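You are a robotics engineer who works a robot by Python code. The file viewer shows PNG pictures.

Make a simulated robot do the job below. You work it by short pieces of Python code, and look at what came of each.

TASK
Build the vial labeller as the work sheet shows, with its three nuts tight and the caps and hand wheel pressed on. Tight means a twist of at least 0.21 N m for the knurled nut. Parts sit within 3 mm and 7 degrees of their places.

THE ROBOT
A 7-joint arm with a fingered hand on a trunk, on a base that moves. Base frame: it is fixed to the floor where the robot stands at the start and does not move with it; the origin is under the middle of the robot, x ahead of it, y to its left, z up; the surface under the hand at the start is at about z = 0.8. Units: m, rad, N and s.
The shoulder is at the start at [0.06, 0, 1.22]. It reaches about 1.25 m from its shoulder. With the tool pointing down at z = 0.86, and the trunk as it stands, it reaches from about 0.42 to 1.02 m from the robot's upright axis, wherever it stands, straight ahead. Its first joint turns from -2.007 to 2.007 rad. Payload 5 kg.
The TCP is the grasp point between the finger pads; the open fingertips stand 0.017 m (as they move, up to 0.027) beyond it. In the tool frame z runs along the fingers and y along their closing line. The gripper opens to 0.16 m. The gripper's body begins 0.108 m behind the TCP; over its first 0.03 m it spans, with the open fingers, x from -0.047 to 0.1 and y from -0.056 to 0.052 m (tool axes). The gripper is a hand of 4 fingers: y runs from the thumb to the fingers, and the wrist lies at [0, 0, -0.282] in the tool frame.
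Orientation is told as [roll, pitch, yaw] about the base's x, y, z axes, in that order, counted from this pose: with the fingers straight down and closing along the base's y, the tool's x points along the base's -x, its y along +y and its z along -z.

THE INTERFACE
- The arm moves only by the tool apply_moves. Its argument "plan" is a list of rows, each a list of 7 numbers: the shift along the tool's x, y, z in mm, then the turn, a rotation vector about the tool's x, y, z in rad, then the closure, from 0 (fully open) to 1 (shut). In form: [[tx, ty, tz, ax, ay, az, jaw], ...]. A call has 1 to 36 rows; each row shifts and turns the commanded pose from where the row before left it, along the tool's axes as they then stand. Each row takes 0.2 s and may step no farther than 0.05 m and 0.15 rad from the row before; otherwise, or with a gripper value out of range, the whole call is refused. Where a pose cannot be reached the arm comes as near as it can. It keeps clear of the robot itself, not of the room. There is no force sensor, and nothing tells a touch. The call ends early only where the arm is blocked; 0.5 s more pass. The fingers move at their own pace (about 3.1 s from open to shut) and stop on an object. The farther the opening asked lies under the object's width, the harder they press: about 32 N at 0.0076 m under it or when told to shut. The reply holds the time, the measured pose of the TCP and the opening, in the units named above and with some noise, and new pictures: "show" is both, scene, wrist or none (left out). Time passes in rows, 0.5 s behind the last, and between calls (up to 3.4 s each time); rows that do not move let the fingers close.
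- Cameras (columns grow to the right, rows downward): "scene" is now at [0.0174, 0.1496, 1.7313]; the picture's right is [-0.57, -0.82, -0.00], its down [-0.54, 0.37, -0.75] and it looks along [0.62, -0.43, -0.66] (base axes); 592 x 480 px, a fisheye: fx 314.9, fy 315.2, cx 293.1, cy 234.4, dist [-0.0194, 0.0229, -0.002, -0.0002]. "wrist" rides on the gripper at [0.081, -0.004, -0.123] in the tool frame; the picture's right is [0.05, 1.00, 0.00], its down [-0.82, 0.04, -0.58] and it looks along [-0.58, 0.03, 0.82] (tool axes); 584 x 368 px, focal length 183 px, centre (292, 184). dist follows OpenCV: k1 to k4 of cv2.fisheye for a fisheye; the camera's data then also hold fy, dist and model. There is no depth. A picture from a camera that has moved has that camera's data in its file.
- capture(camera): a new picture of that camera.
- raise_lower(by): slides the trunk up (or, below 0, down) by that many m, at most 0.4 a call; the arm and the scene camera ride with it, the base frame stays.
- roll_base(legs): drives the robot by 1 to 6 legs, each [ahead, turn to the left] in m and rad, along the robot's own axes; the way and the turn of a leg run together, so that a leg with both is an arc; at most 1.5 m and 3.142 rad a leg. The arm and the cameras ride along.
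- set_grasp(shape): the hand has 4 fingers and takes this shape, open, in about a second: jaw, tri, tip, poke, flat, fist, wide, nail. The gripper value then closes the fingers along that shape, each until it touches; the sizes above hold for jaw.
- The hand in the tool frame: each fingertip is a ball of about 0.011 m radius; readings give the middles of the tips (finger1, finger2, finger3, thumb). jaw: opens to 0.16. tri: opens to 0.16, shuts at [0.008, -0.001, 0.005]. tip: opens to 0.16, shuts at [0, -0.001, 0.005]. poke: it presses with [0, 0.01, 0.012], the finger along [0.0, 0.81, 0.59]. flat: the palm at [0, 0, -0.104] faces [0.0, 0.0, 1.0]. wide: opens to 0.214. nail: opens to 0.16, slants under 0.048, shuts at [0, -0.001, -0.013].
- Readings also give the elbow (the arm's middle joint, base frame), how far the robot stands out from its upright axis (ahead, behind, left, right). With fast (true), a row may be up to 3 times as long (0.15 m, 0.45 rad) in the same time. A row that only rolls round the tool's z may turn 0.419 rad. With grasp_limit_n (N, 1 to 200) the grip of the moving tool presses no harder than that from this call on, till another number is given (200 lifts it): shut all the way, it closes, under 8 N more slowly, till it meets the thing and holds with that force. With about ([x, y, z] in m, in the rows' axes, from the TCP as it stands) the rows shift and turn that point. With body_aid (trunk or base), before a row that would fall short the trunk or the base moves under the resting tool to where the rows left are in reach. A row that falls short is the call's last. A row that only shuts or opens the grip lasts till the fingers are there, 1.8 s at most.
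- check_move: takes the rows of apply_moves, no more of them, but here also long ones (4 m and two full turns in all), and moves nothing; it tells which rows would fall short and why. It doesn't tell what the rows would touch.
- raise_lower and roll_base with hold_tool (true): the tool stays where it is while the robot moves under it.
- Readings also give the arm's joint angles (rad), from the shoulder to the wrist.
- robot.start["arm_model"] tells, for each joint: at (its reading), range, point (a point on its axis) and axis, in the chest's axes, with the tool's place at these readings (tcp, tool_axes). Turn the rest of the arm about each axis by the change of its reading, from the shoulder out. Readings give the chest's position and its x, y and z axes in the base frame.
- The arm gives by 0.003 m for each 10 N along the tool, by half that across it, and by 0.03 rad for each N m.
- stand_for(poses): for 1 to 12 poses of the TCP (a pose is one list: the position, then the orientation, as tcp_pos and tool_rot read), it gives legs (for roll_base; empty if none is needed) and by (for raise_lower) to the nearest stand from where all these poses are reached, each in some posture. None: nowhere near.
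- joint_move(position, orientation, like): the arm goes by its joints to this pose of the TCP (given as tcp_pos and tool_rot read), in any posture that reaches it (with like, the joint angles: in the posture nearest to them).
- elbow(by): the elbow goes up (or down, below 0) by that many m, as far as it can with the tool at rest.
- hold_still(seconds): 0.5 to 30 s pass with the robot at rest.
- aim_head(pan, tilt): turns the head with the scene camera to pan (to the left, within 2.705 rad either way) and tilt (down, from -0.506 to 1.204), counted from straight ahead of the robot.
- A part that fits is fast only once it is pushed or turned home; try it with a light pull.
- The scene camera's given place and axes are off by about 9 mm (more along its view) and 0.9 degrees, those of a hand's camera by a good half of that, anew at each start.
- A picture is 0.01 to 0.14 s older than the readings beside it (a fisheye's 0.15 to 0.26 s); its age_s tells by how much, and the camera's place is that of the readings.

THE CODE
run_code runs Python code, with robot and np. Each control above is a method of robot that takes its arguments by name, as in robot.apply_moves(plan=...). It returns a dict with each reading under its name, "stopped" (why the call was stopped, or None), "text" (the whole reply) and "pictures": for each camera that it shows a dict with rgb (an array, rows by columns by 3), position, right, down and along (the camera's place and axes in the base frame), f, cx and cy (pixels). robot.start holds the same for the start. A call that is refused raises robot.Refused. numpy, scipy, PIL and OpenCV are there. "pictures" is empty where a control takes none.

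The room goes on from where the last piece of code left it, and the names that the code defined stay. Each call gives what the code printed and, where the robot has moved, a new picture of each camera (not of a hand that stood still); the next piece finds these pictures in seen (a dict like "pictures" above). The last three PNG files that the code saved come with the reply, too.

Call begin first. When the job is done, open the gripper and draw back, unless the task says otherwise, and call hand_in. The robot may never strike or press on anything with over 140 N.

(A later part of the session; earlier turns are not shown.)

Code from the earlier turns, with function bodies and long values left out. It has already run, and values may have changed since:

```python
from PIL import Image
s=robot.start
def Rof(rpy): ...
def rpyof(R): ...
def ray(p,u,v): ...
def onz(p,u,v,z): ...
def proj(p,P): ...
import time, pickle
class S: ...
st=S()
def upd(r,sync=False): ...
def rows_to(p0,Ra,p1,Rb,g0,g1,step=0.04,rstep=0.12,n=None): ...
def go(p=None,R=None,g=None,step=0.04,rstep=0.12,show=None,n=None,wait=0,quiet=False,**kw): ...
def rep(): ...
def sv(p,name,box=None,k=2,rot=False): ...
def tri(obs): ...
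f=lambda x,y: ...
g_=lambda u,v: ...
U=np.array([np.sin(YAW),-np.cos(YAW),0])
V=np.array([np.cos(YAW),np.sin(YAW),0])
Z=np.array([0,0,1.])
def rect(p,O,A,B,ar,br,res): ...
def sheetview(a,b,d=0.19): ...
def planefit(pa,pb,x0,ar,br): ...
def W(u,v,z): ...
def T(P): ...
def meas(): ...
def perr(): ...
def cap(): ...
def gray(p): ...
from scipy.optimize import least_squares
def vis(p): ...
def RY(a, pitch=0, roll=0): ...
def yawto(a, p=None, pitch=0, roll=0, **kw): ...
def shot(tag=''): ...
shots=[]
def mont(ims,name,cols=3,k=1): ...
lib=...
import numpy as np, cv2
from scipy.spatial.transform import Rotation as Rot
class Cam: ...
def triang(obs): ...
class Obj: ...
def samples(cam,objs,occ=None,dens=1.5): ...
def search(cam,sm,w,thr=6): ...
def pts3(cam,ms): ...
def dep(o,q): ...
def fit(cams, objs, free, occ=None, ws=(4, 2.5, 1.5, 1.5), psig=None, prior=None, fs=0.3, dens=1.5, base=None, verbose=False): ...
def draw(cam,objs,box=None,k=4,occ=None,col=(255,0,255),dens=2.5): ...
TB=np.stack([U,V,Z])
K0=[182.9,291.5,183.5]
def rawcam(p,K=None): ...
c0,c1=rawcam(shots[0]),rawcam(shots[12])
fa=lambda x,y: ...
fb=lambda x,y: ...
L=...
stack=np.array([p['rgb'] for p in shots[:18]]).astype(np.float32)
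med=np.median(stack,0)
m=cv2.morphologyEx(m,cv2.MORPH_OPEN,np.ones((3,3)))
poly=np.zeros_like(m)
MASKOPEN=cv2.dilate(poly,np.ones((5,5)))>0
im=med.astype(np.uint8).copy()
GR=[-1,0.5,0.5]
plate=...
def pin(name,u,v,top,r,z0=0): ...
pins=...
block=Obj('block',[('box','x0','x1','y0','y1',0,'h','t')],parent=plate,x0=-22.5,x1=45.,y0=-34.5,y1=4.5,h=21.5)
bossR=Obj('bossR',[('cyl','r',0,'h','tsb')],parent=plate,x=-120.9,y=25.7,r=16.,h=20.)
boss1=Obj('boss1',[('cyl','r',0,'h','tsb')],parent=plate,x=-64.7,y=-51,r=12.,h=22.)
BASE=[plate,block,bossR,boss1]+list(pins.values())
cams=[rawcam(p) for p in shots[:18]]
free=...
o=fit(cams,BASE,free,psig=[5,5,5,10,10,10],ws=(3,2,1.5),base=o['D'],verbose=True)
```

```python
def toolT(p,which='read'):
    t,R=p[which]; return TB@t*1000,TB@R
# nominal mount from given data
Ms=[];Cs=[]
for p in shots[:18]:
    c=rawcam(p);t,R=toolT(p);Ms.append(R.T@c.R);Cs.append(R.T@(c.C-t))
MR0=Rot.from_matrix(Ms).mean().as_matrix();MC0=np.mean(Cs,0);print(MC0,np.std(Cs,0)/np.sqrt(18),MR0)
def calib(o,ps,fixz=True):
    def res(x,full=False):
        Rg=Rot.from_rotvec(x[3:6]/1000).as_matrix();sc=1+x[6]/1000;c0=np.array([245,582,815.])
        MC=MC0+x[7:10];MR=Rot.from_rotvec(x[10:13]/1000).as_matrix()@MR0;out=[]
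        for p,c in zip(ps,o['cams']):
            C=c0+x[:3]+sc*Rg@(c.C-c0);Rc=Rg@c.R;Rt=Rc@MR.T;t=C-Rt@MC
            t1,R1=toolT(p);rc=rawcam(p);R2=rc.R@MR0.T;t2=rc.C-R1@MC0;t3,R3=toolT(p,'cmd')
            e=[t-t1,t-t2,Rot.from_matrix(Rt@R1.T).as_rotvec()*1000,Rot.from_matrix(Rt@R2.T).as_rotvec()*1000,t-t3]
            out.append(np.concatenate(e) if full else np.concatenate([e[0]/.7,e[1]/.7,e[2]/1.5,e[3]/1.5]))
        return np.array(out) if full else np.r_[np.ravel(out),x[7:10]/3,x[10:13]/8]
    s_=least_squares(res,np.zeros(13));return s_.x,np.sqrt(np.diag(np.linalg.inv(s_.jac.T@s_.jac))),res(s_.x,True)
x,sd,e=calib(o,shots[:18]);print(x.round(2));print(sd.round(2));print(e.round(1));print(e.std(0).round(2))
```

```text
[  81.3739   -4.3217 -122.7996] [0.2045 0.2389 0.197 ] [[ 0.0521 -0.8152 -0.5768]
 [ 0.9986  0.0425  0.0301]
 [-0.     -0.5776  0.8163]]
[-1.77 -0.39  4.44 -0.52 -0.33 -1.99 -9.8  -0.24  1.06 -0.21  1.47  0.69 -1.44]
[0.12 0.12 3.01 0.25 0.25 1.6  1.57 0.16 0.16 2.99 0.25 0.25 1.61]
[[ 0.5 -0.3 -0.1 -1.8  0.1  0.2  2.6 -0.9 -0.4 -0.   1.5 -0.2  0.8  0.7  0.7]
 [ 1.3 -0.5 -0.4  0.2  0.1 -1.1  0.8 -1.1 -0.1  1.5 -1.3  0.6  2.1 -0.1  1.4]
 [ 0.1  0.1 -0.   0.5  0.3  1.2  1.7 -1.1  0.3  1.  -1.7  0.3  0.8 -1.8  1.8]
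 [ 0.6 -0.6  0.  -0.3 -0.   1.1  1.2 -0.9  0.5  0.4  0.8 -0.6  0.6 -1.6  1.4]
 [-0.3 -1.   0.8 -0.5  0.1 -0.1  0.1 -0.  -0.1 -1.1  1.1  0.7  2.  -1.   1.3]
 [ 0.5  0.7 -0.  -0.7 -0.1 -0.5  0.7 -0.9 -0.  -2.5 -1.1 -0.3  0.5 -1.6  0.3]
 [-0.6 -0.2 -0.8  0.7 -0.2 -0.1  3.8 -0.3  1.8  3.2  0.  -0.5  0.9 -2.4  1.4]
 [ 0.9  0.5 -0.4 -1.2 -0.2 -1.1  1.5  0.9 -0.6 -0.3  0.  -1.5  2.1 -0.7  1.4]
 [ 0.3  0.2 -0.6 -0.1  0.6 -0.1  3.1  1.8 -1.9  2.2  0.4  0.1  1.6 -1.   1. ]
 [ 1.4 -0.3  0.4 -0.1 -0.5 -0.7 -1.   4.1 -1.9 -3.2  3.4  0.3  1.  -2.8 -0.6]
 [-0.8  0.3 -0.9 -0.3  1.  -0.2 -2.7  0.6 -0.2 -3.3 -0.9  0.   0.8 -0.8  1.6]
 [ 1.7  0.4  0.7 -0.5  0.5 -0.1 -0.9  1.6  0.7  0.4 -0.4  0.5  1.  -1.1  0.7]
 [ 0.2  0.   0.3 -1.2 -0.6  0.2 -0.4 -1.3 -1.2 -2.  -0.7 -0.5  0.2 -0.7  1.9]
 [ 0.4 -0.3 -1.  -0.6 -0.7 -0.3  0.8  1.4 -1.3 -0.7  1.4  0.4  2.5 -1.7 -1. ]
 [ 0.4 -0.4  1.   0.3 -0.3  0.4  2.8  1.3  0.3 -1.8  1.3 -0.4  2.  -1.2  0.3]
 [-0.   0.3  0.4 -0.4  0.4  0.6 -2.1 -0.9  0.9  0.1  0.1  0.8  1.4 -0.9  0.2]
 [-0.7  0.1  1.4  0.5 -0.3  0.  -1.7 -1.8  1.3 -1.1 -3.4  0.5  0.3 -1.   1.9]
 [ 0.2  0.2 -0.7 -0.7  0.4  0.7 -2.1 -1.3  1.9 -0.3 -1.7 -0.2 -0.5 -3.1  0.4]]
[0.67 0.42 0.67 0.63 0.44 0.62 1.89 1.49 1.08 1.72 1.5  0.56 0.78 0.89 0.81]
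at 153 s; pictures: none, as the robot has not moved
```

```python
MC=MC0+x[7:10]*[1,1,0]; MR=Rot.from_rotvec(x[10:13]/1000).as_matrix()@MR0
def mkcam(p,K=None):
    t1,R1=toolT(p);rc=rawcam(p);R2=rc.R@MR0.T;t2=rc.C-R1@MC0
    Rt=Rot.from_matrix([R1,R2]).mean().as_matrix();t=(t1+t2)/2
    c=Cam(t+Rt@MC,Rt@MR,K or K0,p['rgb']); c.mask=MASKOPEN if p['gap']>0.15 else None; return c
def toolof(c): Rt=c.R@MR.T; return c.C-Rt@MC,Rt
lib=lib.replace("if 'a' in fl or 't' in fl or ('o' in fl and not fr[j]): out.append(((i,'t',j),t))","gap=[y0-q[1],q[0]-x1,q[1]-y1,x0-q[0]][j]\n                    if 'a' in fl or 't' in fl or ('o' in fl and not fr[j]) or ('e' in fl and (gap<-2 or gap*(z1-z0)/max(q[2]-z0,1)*px>3.5)): out.append(((i,'t',j),t))")
_old=Obj; exec(lib)
for b in BASE: b.__class__=Obj
plate.secs=[('box','x0','x1','y0','y1','zb',0,'e')]; plate.p.update(zb=-14,x=243.2,y=581.6,z=817.)
for b in BASE:
    for k in('x','y','x0','x1','y0','y1','h','r'):
        if k in b.p and not(b is plate and k in 'xy'): b.p[k]*=0.9902
free=[(plate,k,3) for k in('x0','x1','y0','y1','z','yaw')]+[(p,k,3) for p in pins.values() for k in('x','y','h','r')]+[(block,k,3) for k in('x0','x1','y0','y1','h')]+[(b,k,3) for b in(bossR,boss1) for k in('x','y','r','h')]
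cams=[mkcam(p) for p in shots[:18]]
o=fit(cams,BASE,free,psig=[.5,.5,.5,1.2,1.2,1.2],ws=(4,3,2,1.5,1.5),verbose=True)
for b in BASE: print(b.name,{k:round(v,2) for k,v in b.p.items() if v})
x2,sd,e=calib(o,shots[:18]);print(x2.round(2));print(e.std(0).round(2))
for K in ([182.9,292,184],[182.9,291.5,184.5],[182.9,291.5,182.5],[182.9,292.5,183.5],[182.9,290.5,183.5],[182,291.5,183.5],[184,291.5,183.5],[182.9,291.5,183.5,0.003],[182.9,291.5,183.5,-0.003],K0):
    B2=[b.p.copy() for b in BASE]
    o2=fit([mkcam(p,K) for p in shots[:18]],BASE,free,psig=[3,3,3,10,10,10],ws=(2.5,1.5,1.5),base=o['D']);print(K,round(o2['med'],4),calib(o2,shots[:18])[2].std(0).round(2)[:9])
    for b,q in zip(BASE,B2): b.p=q
AM=s['arm_model']
def fk(q):
    Rr=np.eye(3);t=np.zeros(3);pts=[]
    for qi,a,pt,ax in zip(q,AM['at'],AM['point'],AM['axis']):
        pt=np.array(pt);pts.append(Rr@pt+t);Ri=Rot.from_rotvec(np.array(ax)/np.linalg.norm(ax)*(qi-a)).as_matrix()
        t=Rr@(pt-Ri@pt)+t;Rr=Rr@Ri
    ch=np.array(st.r['chest position']);return Rr@np.array(AM['tcp'])+t+ch,Rr@np.array(AM['tool_axes']).T,np.array(pts)+ch
print(fk(st.r['joint angles'])[0],st.r['tcp_pos'],T(st.r['elbow']),st.r['chest position'])
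```

```text
w 4 n 10387 med 0.162
w 3 n 10296 med 0.148
w 2 n 10276 med 0.138
w 1.5 n 10218 med 0.134
w 1.5 n 10218 med 0.132
plate {'x': 243.2, 'y': 581.6, 'z': 819.25, 'yaw': -2.05, 'x0': -170.35, 'x1': 168.31, 'y0': -79.77, 'y1': 79.3, 'zb': -14}
block {'x0': -21.69, 'x1': 43.55, 'y0': -33.55, 'y1': 3.74, 'h': 20.56}
bossR {'x': -118.78, 'y': 24.64, 'r': 15.49, 'h': 18.97}
boss1 {'x': -63.89, 'y': -50.13, 'r': 11.43, 'h': 21.77}
reel {'x': -118.78, 'y': 24.69, 'h': 75.28, 'r': 3.9}
sL {'x': -38.92, 'y': 34.84, 'h': 34.95, 'r': 3.64}
pO {'x': 10.92, 'y': 34.7, 'h': 33.38, 'r': 3.9}
pY {'x': 50.92, 'y': 34.49, 'h': 12.05, 'r': 2.84}
pW {'x': 90.93, 'y': 34.69, 'h': 33.06, 'r': 3.9}
sR {'x': 140.79, 'y': 34.88, 'h': 35.66, 'r': 3.64}
r1 {'x': -63.97, 'y': -50.18, 'h': 51.02, 'r': 2.89}
r2 {'x': -8.02, 'y': -18.27, 'h': 52.25, 'r': 2.86}
r3 {'x': 29.99, 'y': -18.19, 'h': 51.87, 'r': 2.84}
[ 0.04 -0.01 -0.19 -0.05 -0.18  0.15  0.64 -0.19  1.03  0.04  1.41  0.72 -1.6 ]
[0.61 0.36 0.63 0.64 0.41 0.58 1.   0.8  0.95 1.1  0.84 0.65 0.72 0.9  0.77]
[182.9, 292, 184] 0.1287 [0.63 0.39 0.65 0.65 0.43 0.56 1.96 1.32 1.23]
[182.9, 291.5, 184.5] 0.1345 [0.61 0.38 0.7  0.67 0.44 0.57 1.61 1.17 1.16]
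[182.9, 291.5, 182.5] 0.1428 [0.7  0.38 0.64 0.62 0.42 0.68 1.97 1.98 1.03]
[182.9, 292.5, 183.5] 0.1378 [0.64 0.39 0.63 0.64 0.43 0.58 2.29 1.77 1.59]
[182.9, 290.5, 183.5] 0.1349 [0.66 0.38 0.68 0.65 0.43 0.65 1.63 1.45 1.51]
[182, 291.5, 183.5] 0.1302 [0.62 0.4  0.7  0.66 0.43 0.58 1.74 1.42 1.05]
[184, 291.5, 183.5] 0.1388 [0.67 0.36 0.63 0.62 0.43 0.66 1.95 1.6  1.03]
[182.9, 291.5, 183.5, 0.003] 0.1362 [0.61 0.4  0.68 0.67 0.45 0.59 1.67 1.82 1.25]
[182.9, 291.5, 183.5, -0.003] 0.1408 [0.68 0.37 0.65 0.61 0.4  0.63 1.84 1.98 1.27]
[182.9, 291.5, 183.5] 0.1283 [0.64 0.37 0.66 0.64 0.42 0.6  1.71 1.34 1.  ]
[ 0.4374 -0.5361  0.9207] [0.4354, -0.5371, 0.9211] [-0.0797  0.5321  1.3674] [0.0012, 0.0006, 1.2203]
at 153 s; pictures: none, as the robot has not moved
```

```python
for k,h in dict(pO=37,pW=37,pY=11,r1=54.7,r2=54.7,r3=54.7,sL=35.3,sR=35.3).items(): pins[k].p['h']=h
pins['pY'].p['r']=3.8
RNG=np.array(AM['range'])
def ik(p,R,j3=0.0,j7=None):
    best=None
    for s7 in ([-2.5,-1,1,2.5] if j7 is None else [j7]):
        def res(q):
            t,Rr,_=fk(q);return np.r_[(t-p)*10,Rot.from_matrix(Rr@R.T).as_rotvec(),0.05*(q[2]-j3)]
        o=least_squares(res,[-np.arctan2(p[1],p[0]-.06),0.6,j3,1.9,0,0.6,np.clip(s7,-2.9,2.9)],bounds=(RNG[:,0],RNG[:,1]))
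        if best is None or o.cost<best.cost: best=o
    return best.x,best.cost
def TW(u,v,z): return W(u,v,z)/1000
for a in (0,45,90,-90,-180,-270): print(a,[ (ik(TW(u,v,900),RY(a))[0].round(2)[[0,4,5,6]]) for u,v in((250,600),(-280,520),(400,800))])
def repose(a,u,v,z,j3=0.0,pitch=0,roll=0):
    p=TW(u,v,z);R=RY(a,pitch,roll);q,c=ik(p,R,j3)
    r=robot.joint_move(position=p.tolist(),orientation=rpyof(R).tolist(),like=q.tolist());upd(r);st.p=p;st.R=R;st.yaw=a
    print('repose',r['stopped'],r['joint angles'],'elbow',T(r['elbow']).round(2),perr());return r
yawto(-270,TW(300,600,1020))
r=repose(0,300,620,1020)
```

```text
0 [array([ 0.82,  0.  ,  0.48, -2.04]), array([-0.15,  0.  ,  0.36, -1.06]), array([ 0.88,  0.  ,  0.93, -2.09])]
45 [array([ 0.82,  0.  ,  0.48, -2.82]), array([-0.15,  0.  ,  0.36, -1.85]), array([ 0.88,  0.  ,  0.93, -2.87])]
90 [array([0.82, 0.  , 0.48, 2.68]), array([-0.15,  0.  ,  0.36, -2.63]), array([0.88, 0.  , 0.93, 2.62])]
-90 [array([ 0.82,  0.  ,  0.48, -0.46]), array([-0.15,  0.  ,  0.36,  0.51]), array([ 0.88,  0.  ,  0.93, -0.52])]
-180 [array([0.82, 0.  , 0.48, 1.11]), array([-0.15,  0.  ,  0.36,  2.08]), array([0.88, 0.  , 0.93, 1.05])]
-270 [array([0.82, 0.  , 0.48, 2.68]), array([-0.15,  0.  ,  0.36, -2.63]), array([0.88, 0.  , 0.93, 2.62])]
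repose None [0.883, 0.576, 0.007, 1.833, -0.003, 0.733, -2.089] elbow [0.13 0.32 1.61] (array([-0.13, -0.45, -0.7 ]), array([ 0.6, -1.3,  2. ]))
at 161 s; pictures: scene, wrist
```

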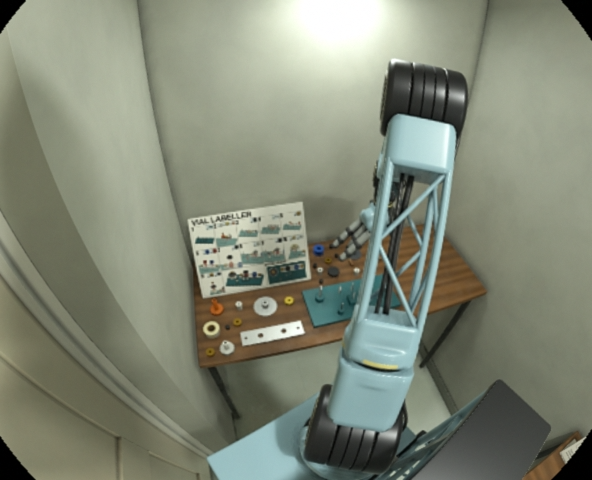

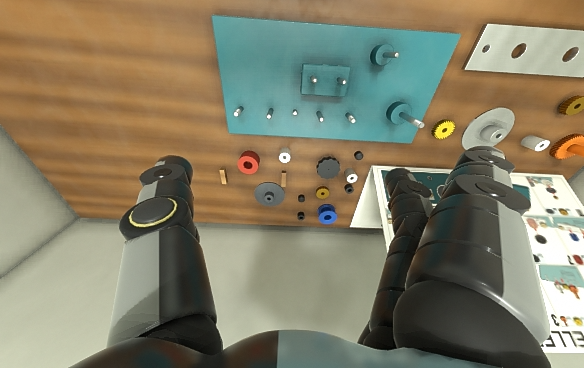

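```python
n0=len(shots)
for a,u,v,z,pt,ro in [(0,300,560,970,-40,0),(0,300,600,990,0,30),(0,250,600,990,0,-30),(0,300,600,960,25,0),(0,310,690,930,-40,0),(0,310,720,910,0,0),(0,310,790,890,0,0),(0,400,780,890,0,0),(-90,290,740,900,0,0),(-90,400,740,900,0,0),(-180,280,700,910,0,0),(-180,380,700,910,0,0)]:
    r=yawto(a,TW(u,v,z),pt,ro,wait=3); p=shot('back'); print(a,u,v,z,perr(),r['joint angles'])
    if r['stopped']: break
sv(shots[n0+4],'a.png',box=(130,0,450,200),k=4.5,rot=True)
sv(shots[n0+6],'b.png',box=(130,0,480,200),k=4.2,rot=True)
sv(shots[n0+10],'c.png',box=(130,0,480,200),k=4.2)
```

```text
0 300 560 970 (array([0.16, 1.43, 0.1 ]), array([-4.6,  0.8, -3.9])) [1.888, 0.78, 0.871, 2.337, 0.065, -0.22, -2.599]
0 300 600 990 (array([ 0.52, -1.47, -0.2 ]), array([-1.4, -2.7, -0. ])) [-0.035, 0.813, -0.92, 2.054, 0.335, 0.365, -2.161]
0 250 600 990 (array([0.48, 0.32, 0.1 ]), array([-7. , -2.7,  1. ])) [0.75, 0.745, -0.351, 1.752, 0.695, 1.159, -2.712]
0 300 600 960 (array([-1.41,  0.8 ,  0.6 ]), array([ 2.2, -4.4,  4.3])) [0.408, 0.92, -0.607, 1.588, 0.279, 1.148, -2.285]
0 310 690 930 (array([-0.21,  0.28,  0.3 ]), array([-5. ,  2. , -1.5])) [1.644, 0.944, 0.817, 2.072, 0.517, -0.225, -2.997]
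0 310 720 910 (array([-0.2 ,  1.48, -0.5 ]), array([0.1, 3.2, 0. ])) [0.637, 0.883, -0.272, 1.564, 0.312, 0.738, -2.258]
0 310 790 890 (array([-0.62, -0.4 ,  0.5 ]), array([ 2. ,  2.5, -0. ])) [0.627, 1.007, -0.264, 1.339, 0.3, 0.836, -2.185]
0 400 780 890 (array([ 1.11,  1.5 , -0.7 ]), array([ 1.3,  0.6, -0. ])) [0.752, 1.065, -0.248, 1.21, 0.276, 0.899, -2.26]
-90 290 740 900 (array([1.25, 0.68, 0.3 ]), array([-1.4, -3.7,  2.8])) [0.408, 0.984, -0.586, 1.534, 0.677, 0.829, -0.899]
-90 400 740 900 (array([-0.21,  1.57, -0.6 ]), array([ 2.5, -2. , -1.2])) [0.569, 1.065, -0.593, 1.346, 0.66, 0.93, -0.956]
-180 280 700 910 (array([ 1.27, -1.22, -0.6 ]), array([-0.4, -0.9, -3.6])) [0.215, 1.045, -0.887, 1.665, 0.983, 0.937, 0.443]
-180 380 700 910 (array([ 0.84, -3.17, -0.4 ]), array([ 0. ,  0. , -3.6])) [0.38, 1.103, -0.887, 1.518, 0.965, 1.0, 0.386]
at 191 s; pictures: scene, wrist, a.png, b.png, c.png
```

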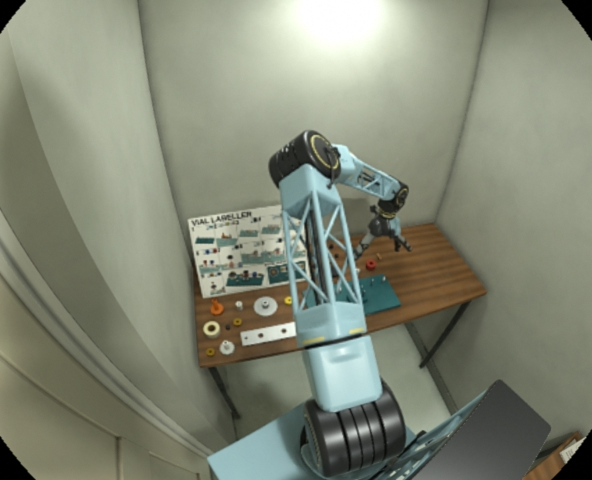

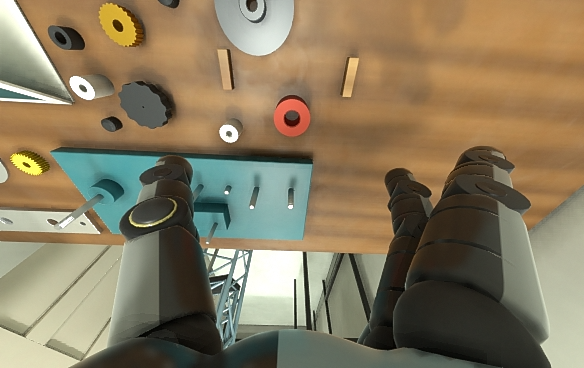

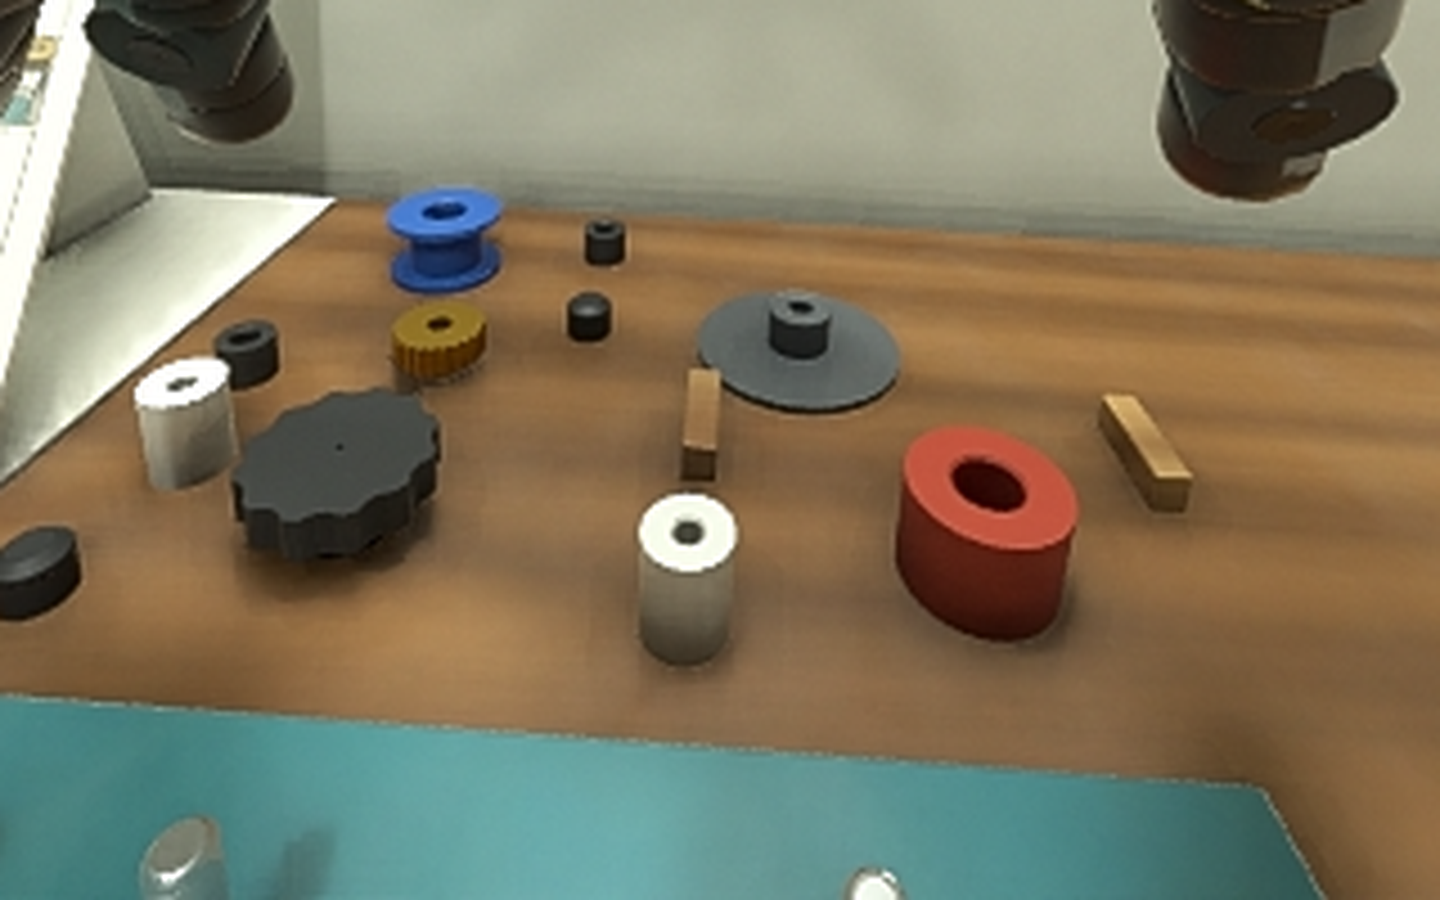

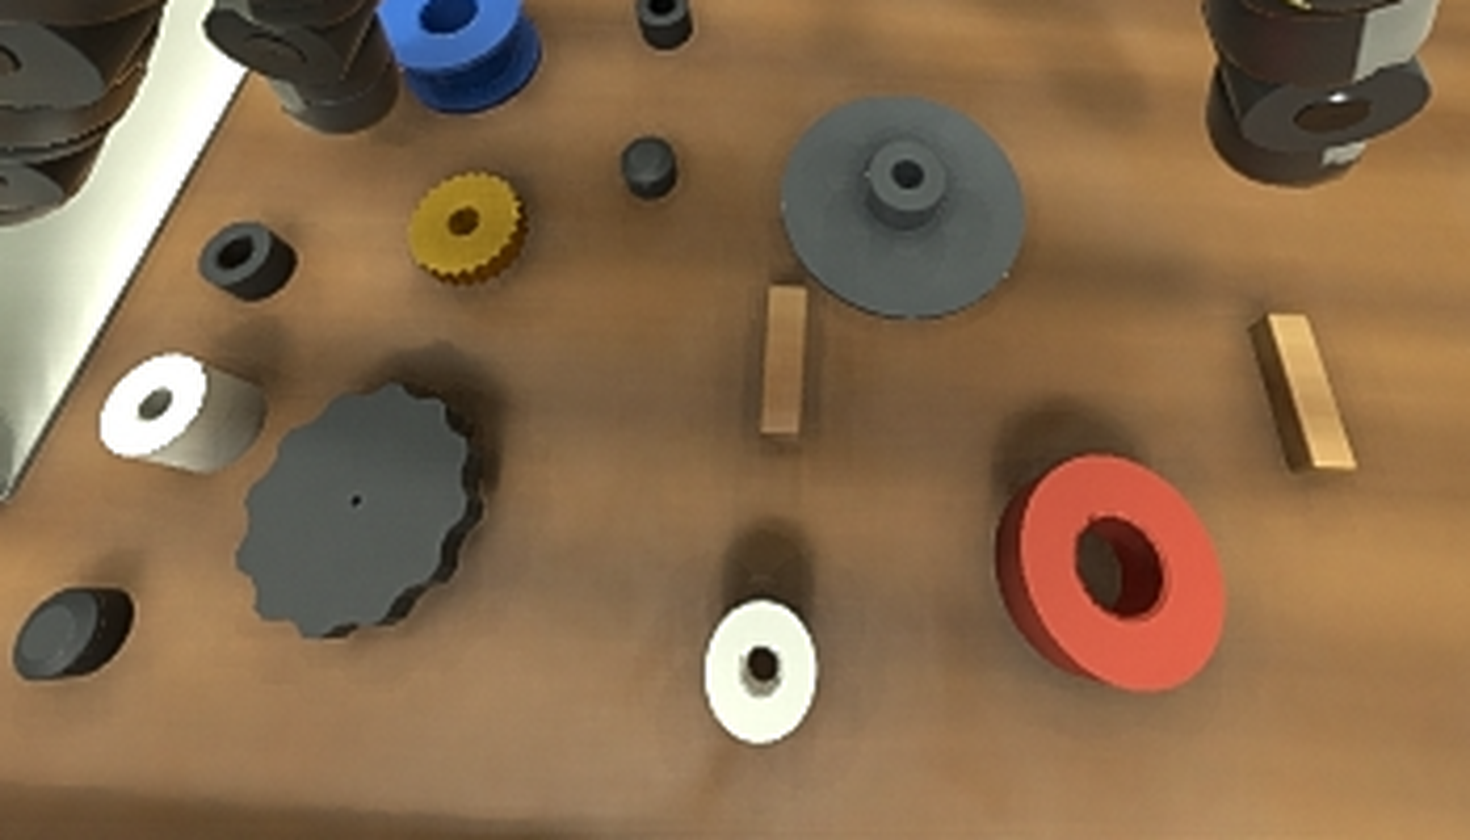

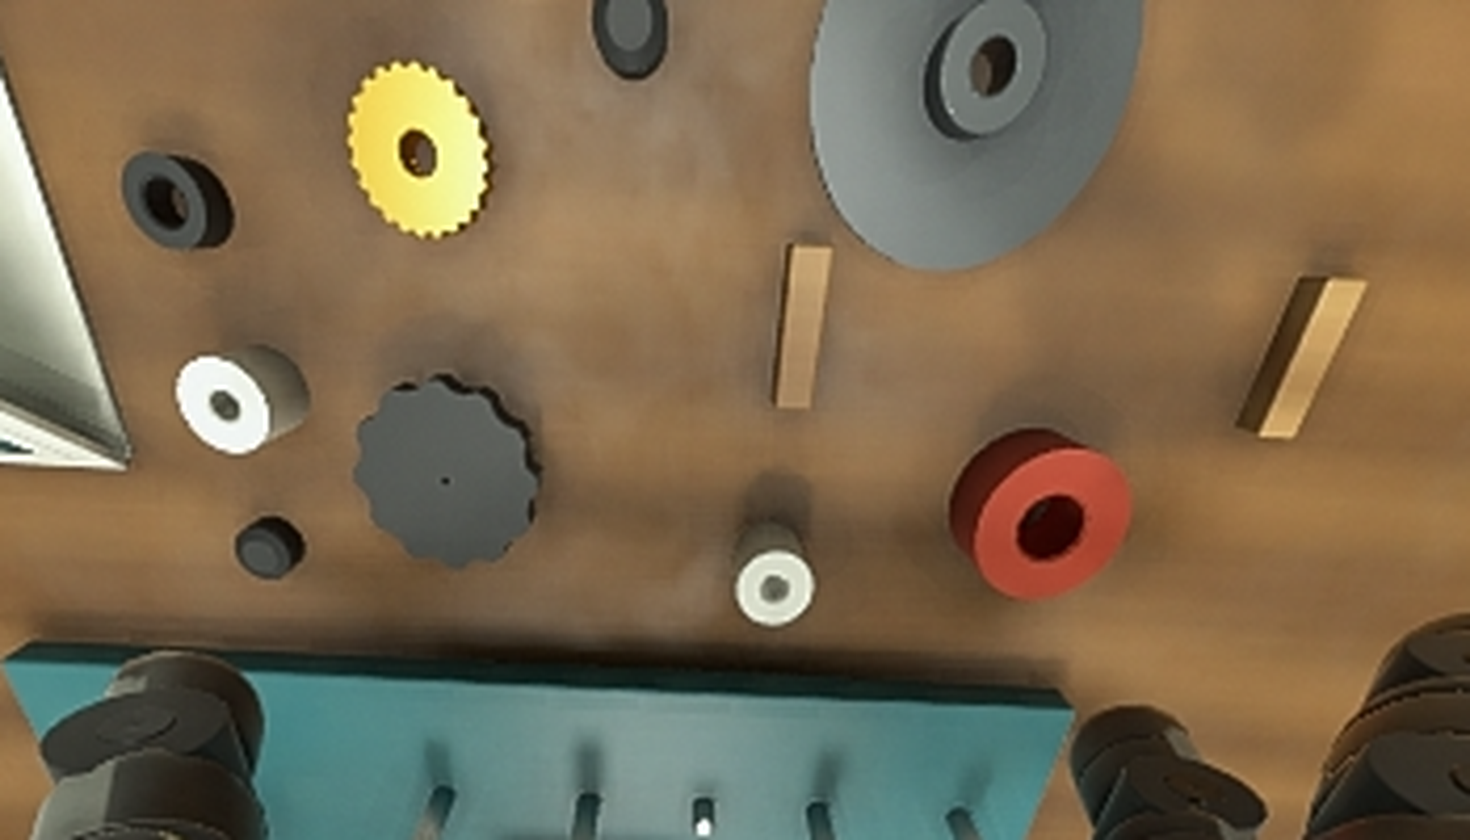

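```python
PS=[.5,.5,.5,1.2,1.2,1.2]
sel=shots[:18]+shots[18:22]
o=fit([mkcam(p) for p in sel],BASE,[],psig=[3,3,3,5,5,5],ws=(4,3,2,1.5));x,sd,e=calib(o,sel);print(x.round(2),sd.round(2));print(e[-4:].round(1),e.std(0).round(2))
ca,cb=mkcam(shots[22]),mkcam(shots[28]);cc=mkcam(shots[24])
fa=lambda x,y:(450-x/4.5-.5,200-y/4.5-.5); fb=lambda x,y:(130+x/4.2-.5,y/4.2-.5); fc=lambda x,y:(480-x/4.2-.5,200-y/4.2-.5)
L=dict(rol2=((182,384),(225,404)),rol3=((688,532),(774,588)),red=((988,484),(1050,526)),wheel=((340,447),(445,481)),nut3=((439,323),(418,153)),sp1=((246,336),(163,200)),disc=((800,307),(993,65)),cap2=((42,548),(262,552)),cap3=((589,302),(628,22)),w1=((700,448),(793,408)),w2=((1172,477),(1277,437)))
for k,(a,b) in L.items(): print(k,triang([(ca,*fa(*a)),(cb,*fb(*b))]).round(1))
print('blue',triang([(ca,*fa(444,211)),(cc,*fc(448,12))]),'sp2',triang([(ca,*fa(605,228)),(cc,*fc(662,5))]))
print('corner',triang([(cb,*fb(128,468)),(cc,*fc(5,500))]))
```

```text
[ 0.02  0.12 -1.13  0.01 -0.06  0.3  -0.14 -0.15  0.95  1.22  1.34  0.76 -1.8 ] [0.12 0.11 0.5  0.23 0.23 0.83 1.48 0.15 0.13 0.48 0.23 0.24 0.83]
[[ 1.  -0.5  0.1  0.5 -1.2  0.   4.1  0.4  0.6  1.5  0.3 -0.8  1.2  0.9  0.2]
 [-0.   0.7  0.8 -0.1 -0.5 -1.1 -1.   0.5  0.7 -1.  -1.  -0.   0.5 -0.8  0.6]
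 [ 0.6 -0.3 -0.1 -1.1 -0.9 -1.1 -2.  -0.3  1.3  0.9 -1.4  1.7  1.   0.  -0. ]
 [ 1.3 -1.9 -0.8 -0.9 -0.8  0.9  0.3 -0.9 -1.  -0.9  0.4 -0.8 -0.1 -1.1 -0.2]] [0.65 0.58 0.63 0.63 0.58 0.67 1.82 1.11 1.03 1.47 1.13 0.76 0.75 0.94 0.78]
rol2 [167.8 739.2 826. ]
rol3 [308.5 699.3 826.6]
red [380.3 720.2 826.2]
wheel [218.9 722.8 823. ]
nut3 [219.6 790.7 816.4]
sp1 [160.2 779.5 814.7]
disc [341.3 810.9 818.2]
cap2 [160.7 697.4 812.6]
cap3 [265.6 814.3 813.4]
w1 [309.5 743.2 812.6]
w2 [438.7 742.9 813.1]
blue [197.9226 855.6568 826.5453] sp2 [261.4245 871.4679 815.1409]
corner [130.3999 719.5211 811.642 ]
at 191 s; pictures: none, as the robot has not moved
```

```python
MC=MC0+x[7:10]; MR=Rot.from_rotvec(x[10:13]/1000).as_matrix()@MR0; plate.p['z']-=1.13
ZT=802.0
def tube(name,u,v,r,h,ri,fl='tsb'): return Obj(name,[('cyl','r',0,'h',fl),('hole','ri','h')],x=u,y=v,z=ZT,r=r,h=h,ri=ri)
def capo(name,u,v): return Obj(name,[('cyl','r',0,'h','fsb')],x=u,y=v,z=ZT,r=7.,h=10.)
def hubbed(name,u,v,R,t,r,h,ri,fl='tb'): return Obj(name,[('cyl','R',0,'t',fl),('cyl','r','t','h','tsb'),('hole','ri','h')],x=u,y=v,z=ZT,R=R,t=t,r=r,h=h,ri=ri)
P_={}
for ob in [tube('rol2',167.8,739.2,10,24,3.3),tube('rol3',308.5,699.3,10,24,3.3),tube('red',380.3,720.2,20,24,8.3),tube('nut3',219.6,790.7,15,14,4,'t'),tube('sp1',160.2,779.5,8,12.5,4.3),tube('sp2',261.4,871.5,8,12.5,4.3),capo('cap2',160.7,697.4),capo('cap3',265.6,814.3),hubbed('disc',341.3,810.9,36,2,11,16,4.3),
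  Obj('wheel',[('cyl','r','b','h','tb'),('cyl',12,0,'b','')],x=218.9,y=722.8,z=ZT,r=23.,b=9.,h=21.),
  Obj('blue',[('cyl','r',0,'t','tb'),('cyl','rc','t','h-t','s'),('cyl','r','h-t','h','t'),('hole','ri','h')],x=197.9,y=855.7,z=ZT,r=22.,rc=14.,t=2.5,h=24.5,ri=8.3)]: P_[ob.name]=ob
def frees(obs,keys=None,sig=3): return [(b,k,sig) for b in obs for k in b.p if (k not in('tx','ty','yaw') if keys is None else k in keys)]
sel=shots[18:30]+[shots[i] for i in(4,7,9,14,15,16,17)]
BK=list(P_.values())
o=fit([mkcam(p) for p in sel],BK+[plate],frees(BK),occ=BK+BASE,psig=PS,ws=(3,2.5,2,1.5),verbose=True)
for b in BK: print(b.name,{k:round(v,2) for k,v in b.p.items() if v},'top',round(b.p['z']+b.p['h'],2))
Image.fromarray(draw(o['cams'][4],BK,(130,0,450,200),k=4.5)).rotate(180).save('a.png')
yawto(-180,TW(300,600,1020))
r=repose(0,100,600,1020)
r=yawto(0,TW(-100,600,980),wait=3); shot('left')
r=yawto(0,TW(-100,560,920),wait=3); shot('left')
r=yawto(0,TW(-100,660,910),wait=3); shot('left')
r=yawto(0,TW(-100,600,960),wait=3); print(r['joint angles'],T(r['elbow']))
```

```text
w 3 n 16586 med 0.181
w 2.5 n 16818 med 0.139
w 2 n 16621 med 0.132
w 1.5 n 16477 med 0.129
rol2 {'x': 168.48, 'y': 739.05, 'z': 801.57, 'r': 10.64, 'h': 25.47, 'ri': 3.33} top 827.04
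rol3 {'x': 308.55, 'y': 699.34, 'z': 801.74, 'r': 10.62, 'h': 25.3, 'ri': 3.41} top 827.03
red {'x': 380.19, 'y': 719.91, 'z': 801.54, 'r': 19.92, 'h': 25.31, 'ri': 8.74} top 826.85
nut3 {'x': 219.94, 'y': 790.55, 'z': 802.06, 'r': 14.55, 'h': 14.06, 'ri': 4.07} top 816.13
sp1 {'x': 160.73, 'y': 779.07, 'z': 801.47, 'r': 8.92, 'h': 13.39, 'ri': 4.54} top 814.86
sp2 {'x': 262.26, 'y': 870.94, 'z': 801.55, 'r': 8.86, 'h': 13.42, 'ri': 4.45} top 814.97
cap2 {'x': 160.19, 'y': 696.6, 'z': 801.48, 'r': 7.82, 'h': 10.66} top 812.14
cap3 {'x': 265.85, 'y': 814.44, 'z': 801.62, 'r': 7.83, 'h': 10.44} top 812.06
disc {'x': 341.41, 'y': 810.56, 'z': 800.92, 'R': 35.69, 't': 3.5, 'r': 10.76, 'h': 16.97, 'ri': 4.45} top 817.89
wheel {'x': 219.12, 'y': 722.84, 'z': 802.26, 'r': 23.34, 'b': 9.48, 'h': 20.78} top 823.03
blue {'x': 199.54, 'y': 854.7, 'z': 801.43, 'r': 22.01, 'rc': 13.47, 't': 0.04, 'h': 25.62, 'ri': 8.3} top 827.04
repose None [0.585, 0.445, 0.009, 2.075, -0.014, 0.623, -1.773] elbow [0.04 0.3  1.65] (array([-0.9 , -0.03, -0.5 ]), array([-1.2,  2.6, -5. ]))
[0.246, 0.541, 0.037, 2.114, -0.049, 0.49, -1.379] [-0.0568  0.348   1.627 ]
at 202 s; pictures: scene, wrist, a.png
```

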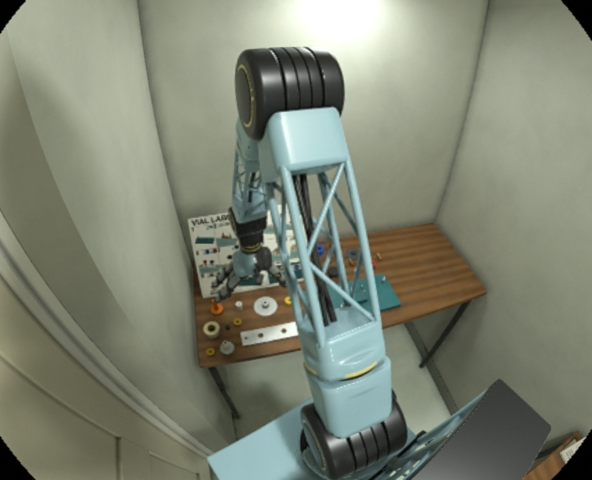

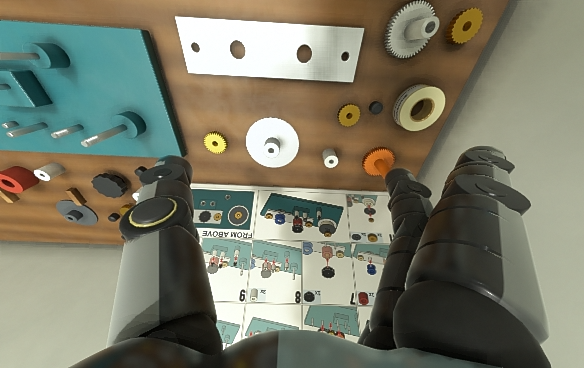

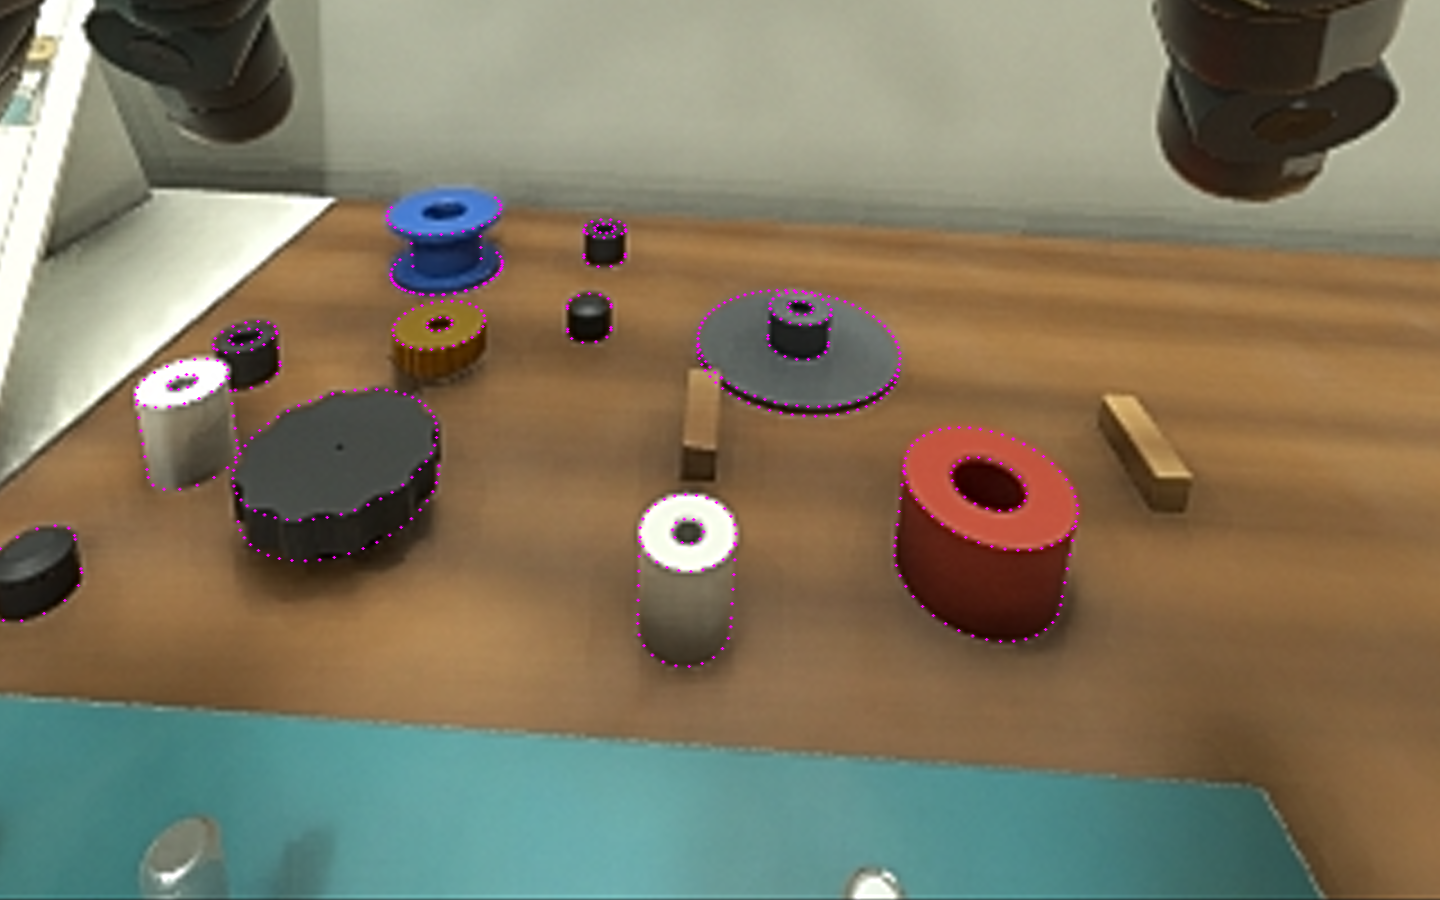

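```python
ZT=801.6
r=repose(90,-160,560,980)
n0=len(shots)
for a,u,v,z,pt,ro in [(90,-160,560,940,0,0),(90,-220,540,910,0,0),(90,-220,630,910,0,0),(90,-120,540,900,0,0)]:
    r=yawto(a,TW(u,v,z),pt,ro,wait=3); p=shot('left'); print(a,u,v,z,perr(),r['joint angles'])
    if r['stopped']: break
sv(shots[n0+1],'a.png',box=(100,0,480,220),k=4,rot=True)
sv(shots[n0-1],'b.png',box=(140,0,584,200),k=3.5,rot=True)
sv(shots[n0-2],'c.png',box=(140,0,584,200),k=3.5,rot=True)
print(n0)
```

```text
repose None [0.122, 0.469, 0.038, 2.173, -0.044, 0.499, -2.831] elbow [-0.09  0.32  1.64] (array([-0.16, -0.24, -2.1 ]), array([-3.5, -0.8, -0.8]))
90 -160 560 940 (array([ 1.16, -1.45, -1.1 ]), array([-2.8,  1.1, -2.8])) [0.182, 0.546, 0.108, 2.182, -0.147, 0.421, -2.735]
90 -220 540 910 (array([-1.92, -0.38, -1.5 ]), array([-3.5, -0.8, -2.8])) [0.079, 0.607, 0.131, 2.175, -0.22, 0.37, -2.545]
90 -220 630 910 (array([-0.17,  0.35, -0.4 ]), array([-3.5, -0.8, -0.8])) [0.152, 0.698, 0.157, 1.958, -0.218, 0.503, -2.618]
90 -120 540 900 (array([-0.62, -1.26, -1.  ]), array([-3.5, -0.8, -2.8])) [0.283, 0.599, 0.147, 2.25, -0.286, 0.309, -2.669]
33
at 210 s; pictures: scene, wrist, a.png, b.png, c.png
```

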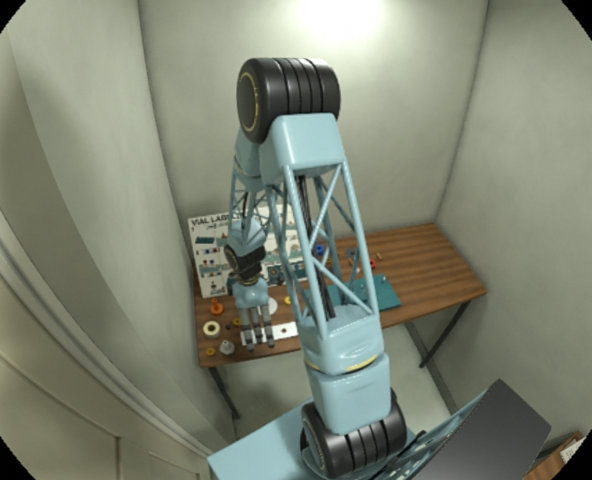

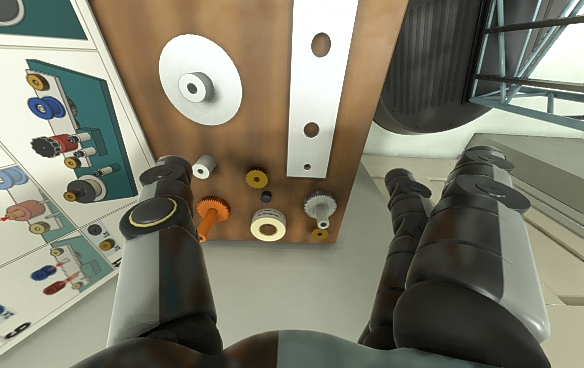

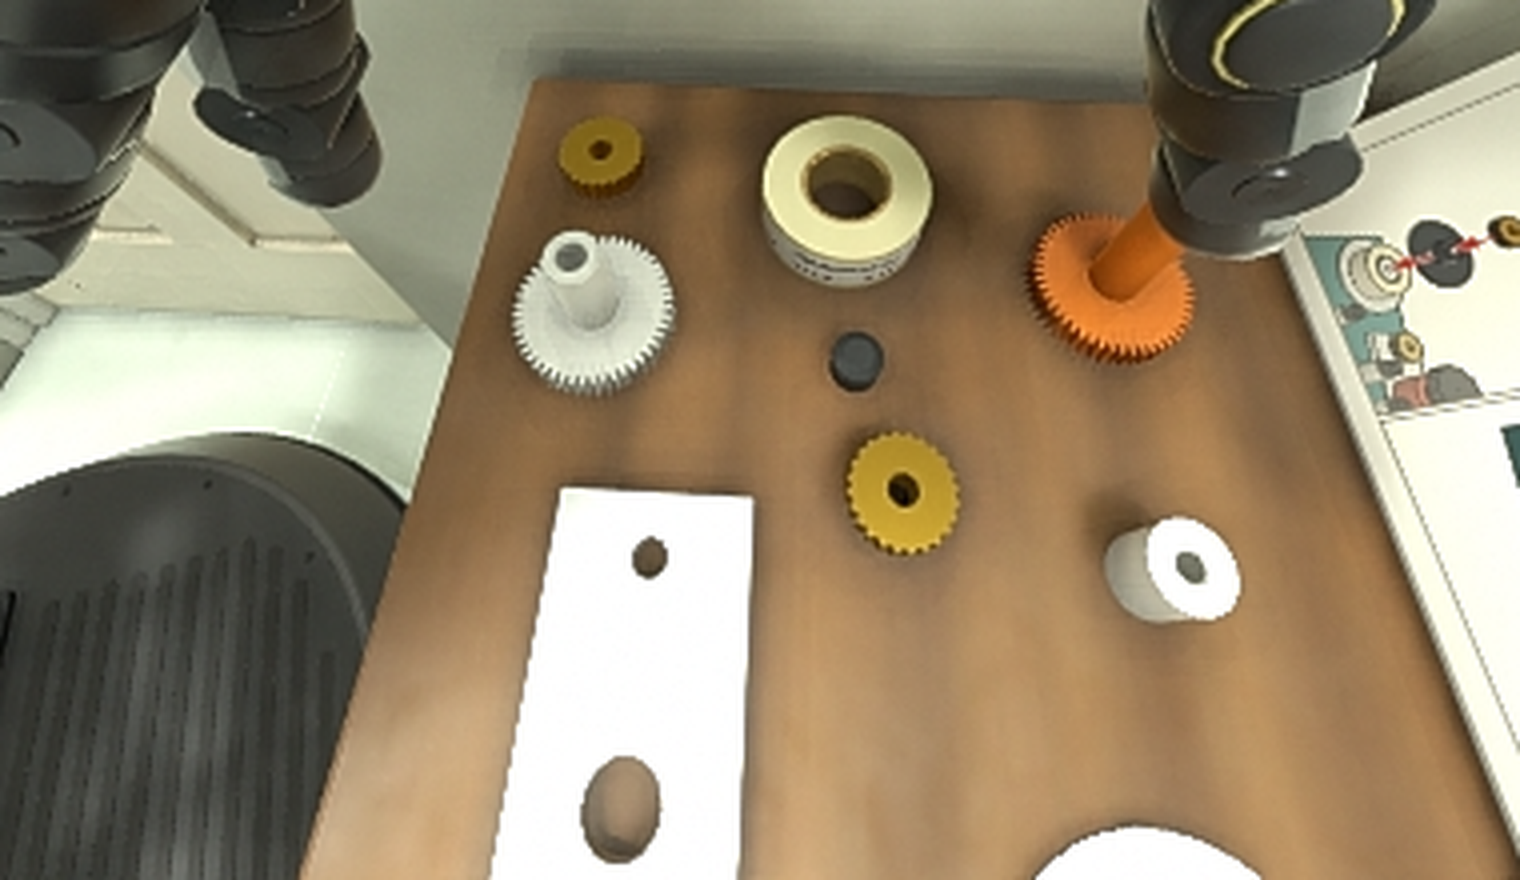

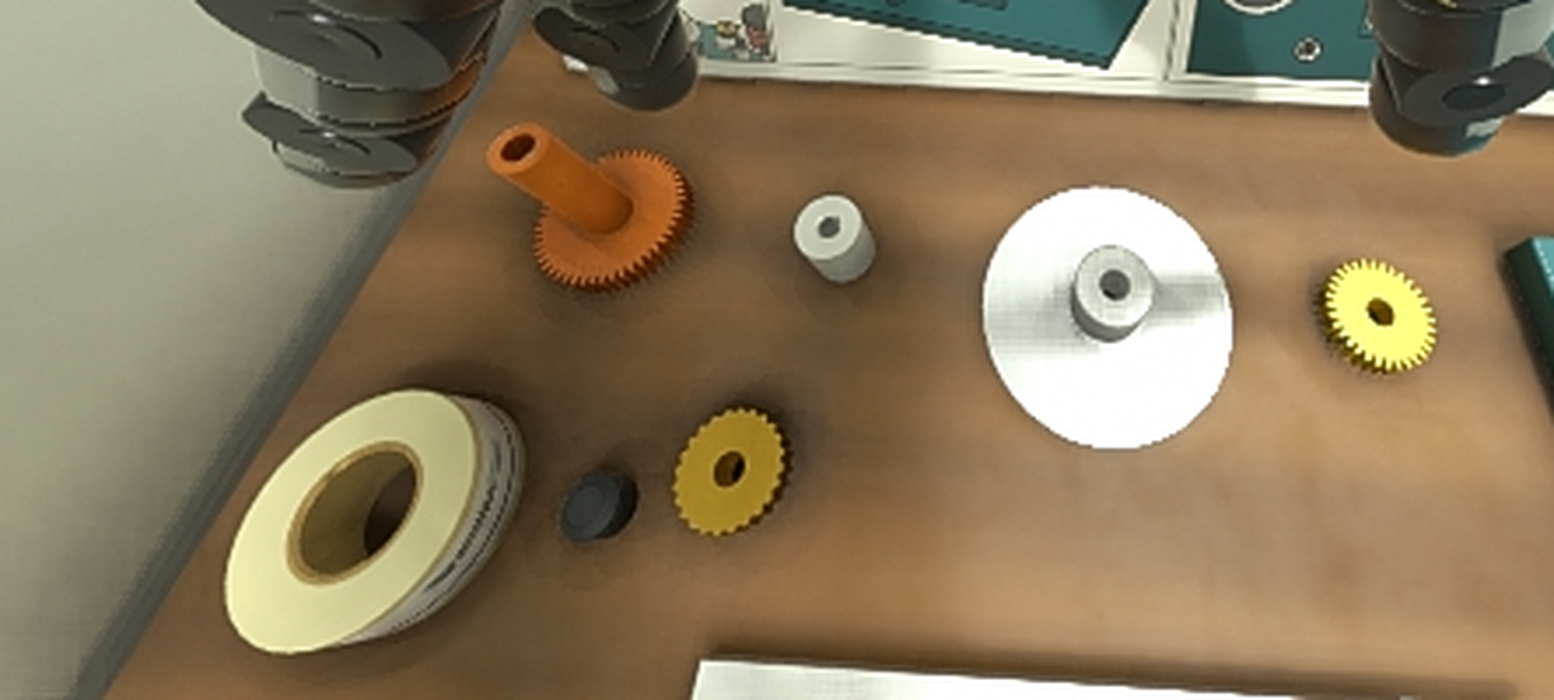

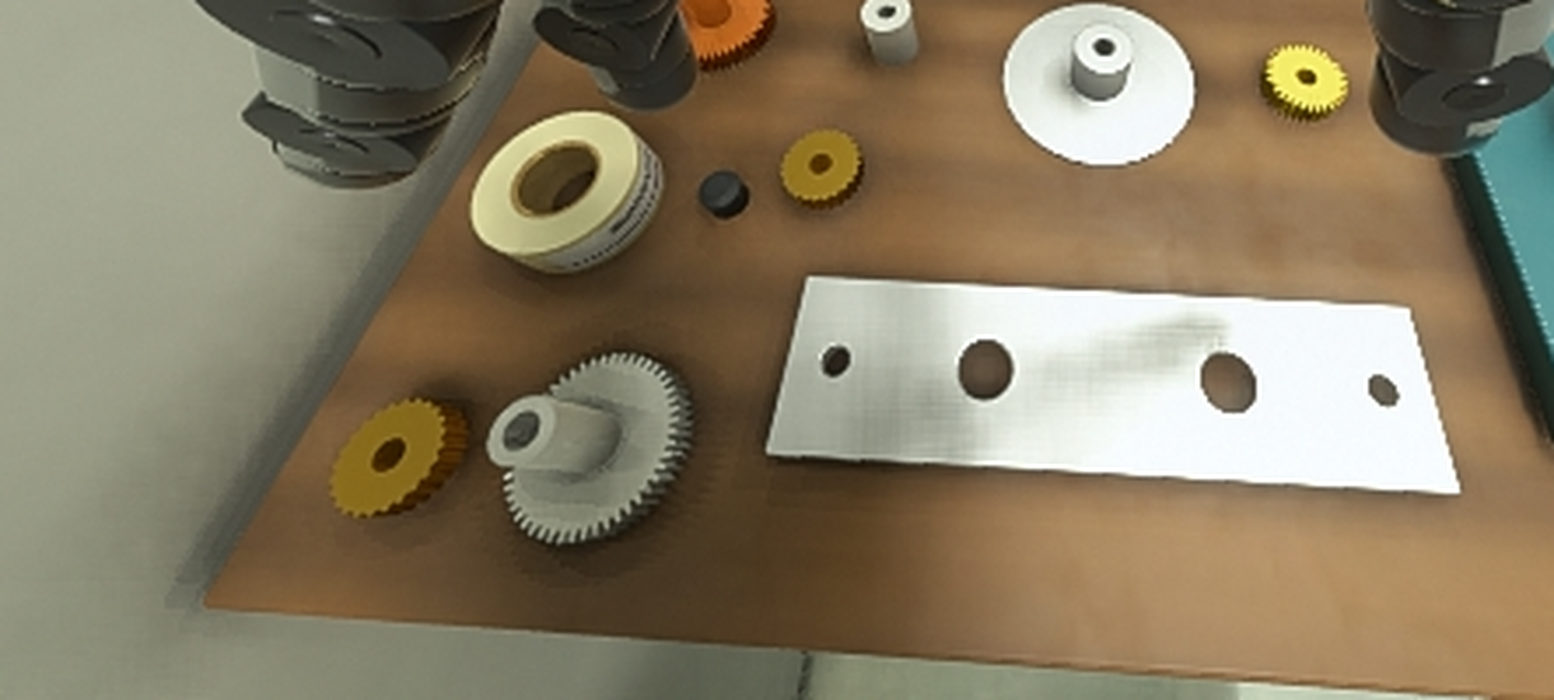

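```python
ca,cb,cc=mkcam(shots[34]),mkcam(shots[32]),mkcam(shots[31])
fa=lambda x,y:(480-x/4-.5,220-y/4-.5); fb=lambda x,y:(584-x/3.5-.5,200-y/3.5-.5)
for k,obs in dict(nut1=[(ca,*fa(600,149)),(cc,*fb(388,453))],white=[(ca,*fa(569,258)),(cc,*fb(521,431))],roll=[(ca,*fa(847,183)),(cc,*fb(556,178))],cap1=[(ca,*fa(857,357)),(cc,*fb(717,190))],nut2=[(ca,*fa(903,489)),(cc,*fb(820,163))],rol1=[(ca,*fa(1190,567)),(cc,*fb(886,12))],h1=[(ca,*fa(650,557)),(cc,*fb(835,360))],h2=[(ca,*fa(621,808)),(cc,*fb(986,369))],c1=[(ca,*fa(561,489)),(cc,*fb(767,453))],c2=[(ca,*fa(753,496)),(cc,*fb(807,277))],tab=[(ca,*fa(535,79)),(cc,*fb(205,604))],reel=[(cb,*fb(1115,285)),(cc,*fb(1104,47))],yel=[(cb,*fb(1380,311)),(cc,*fb(1307,76))],orange=[(cb,*fb(517,148)),(mkcam(shots[36]),203,238)]).items(): print(k,triang(obs).round(1))
z=triang([(ca,*fa(753,496)),(cc,*fb(807,277))])[2]
print([cc.onz(*fb(*q),z).round(1) for q in((1228,382),(1383,390),(1411,308),(1460,493))])
r=yawto(90,TW(-160,560,930),-45,wait=3); p=shot('left'); print(r['joint angles'],T(r['elbow']))
sv(p,'a.png',box=(110,0,480,190),k=4,rot=True)
```

```text
nut1 [-284.4  482.2  817.3]
white [-227.8  488.2  846.9]
roll [-271.9  568.6  822.1]
cap1 [-216.7  571.5  811.3]
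nut2 [-179.3  582.6  814.9]
rol1 [-163.5  649.8  825.2]
h1 [-160.5  515.3  807.1]
h2 [-110.   515.1  805.8]
c1 [-175.9  488.1  806.8]
c2 [-176.9  542.1  806. ]
tab [-331.2  443.8  797.3]
reel [-69.9 635.1 826.9]
yel [ 18.9 635.6 811.1]
orange [-254.3  656.7  855.8]
[array([-29.3, 515.5, 806. ]), array([ 21.3, 515.6, 806. ]), array([ 38.3, 542.3, 806. ]), array([ 37. , 488.4, 806. ])]
[1.326, 1.126, 1.035, 2.197, -0.349, 0.382, -3.028] [0.3381 0.3496 1.412 ]
at 213 s; pictures: scene, wrist, a.png
```

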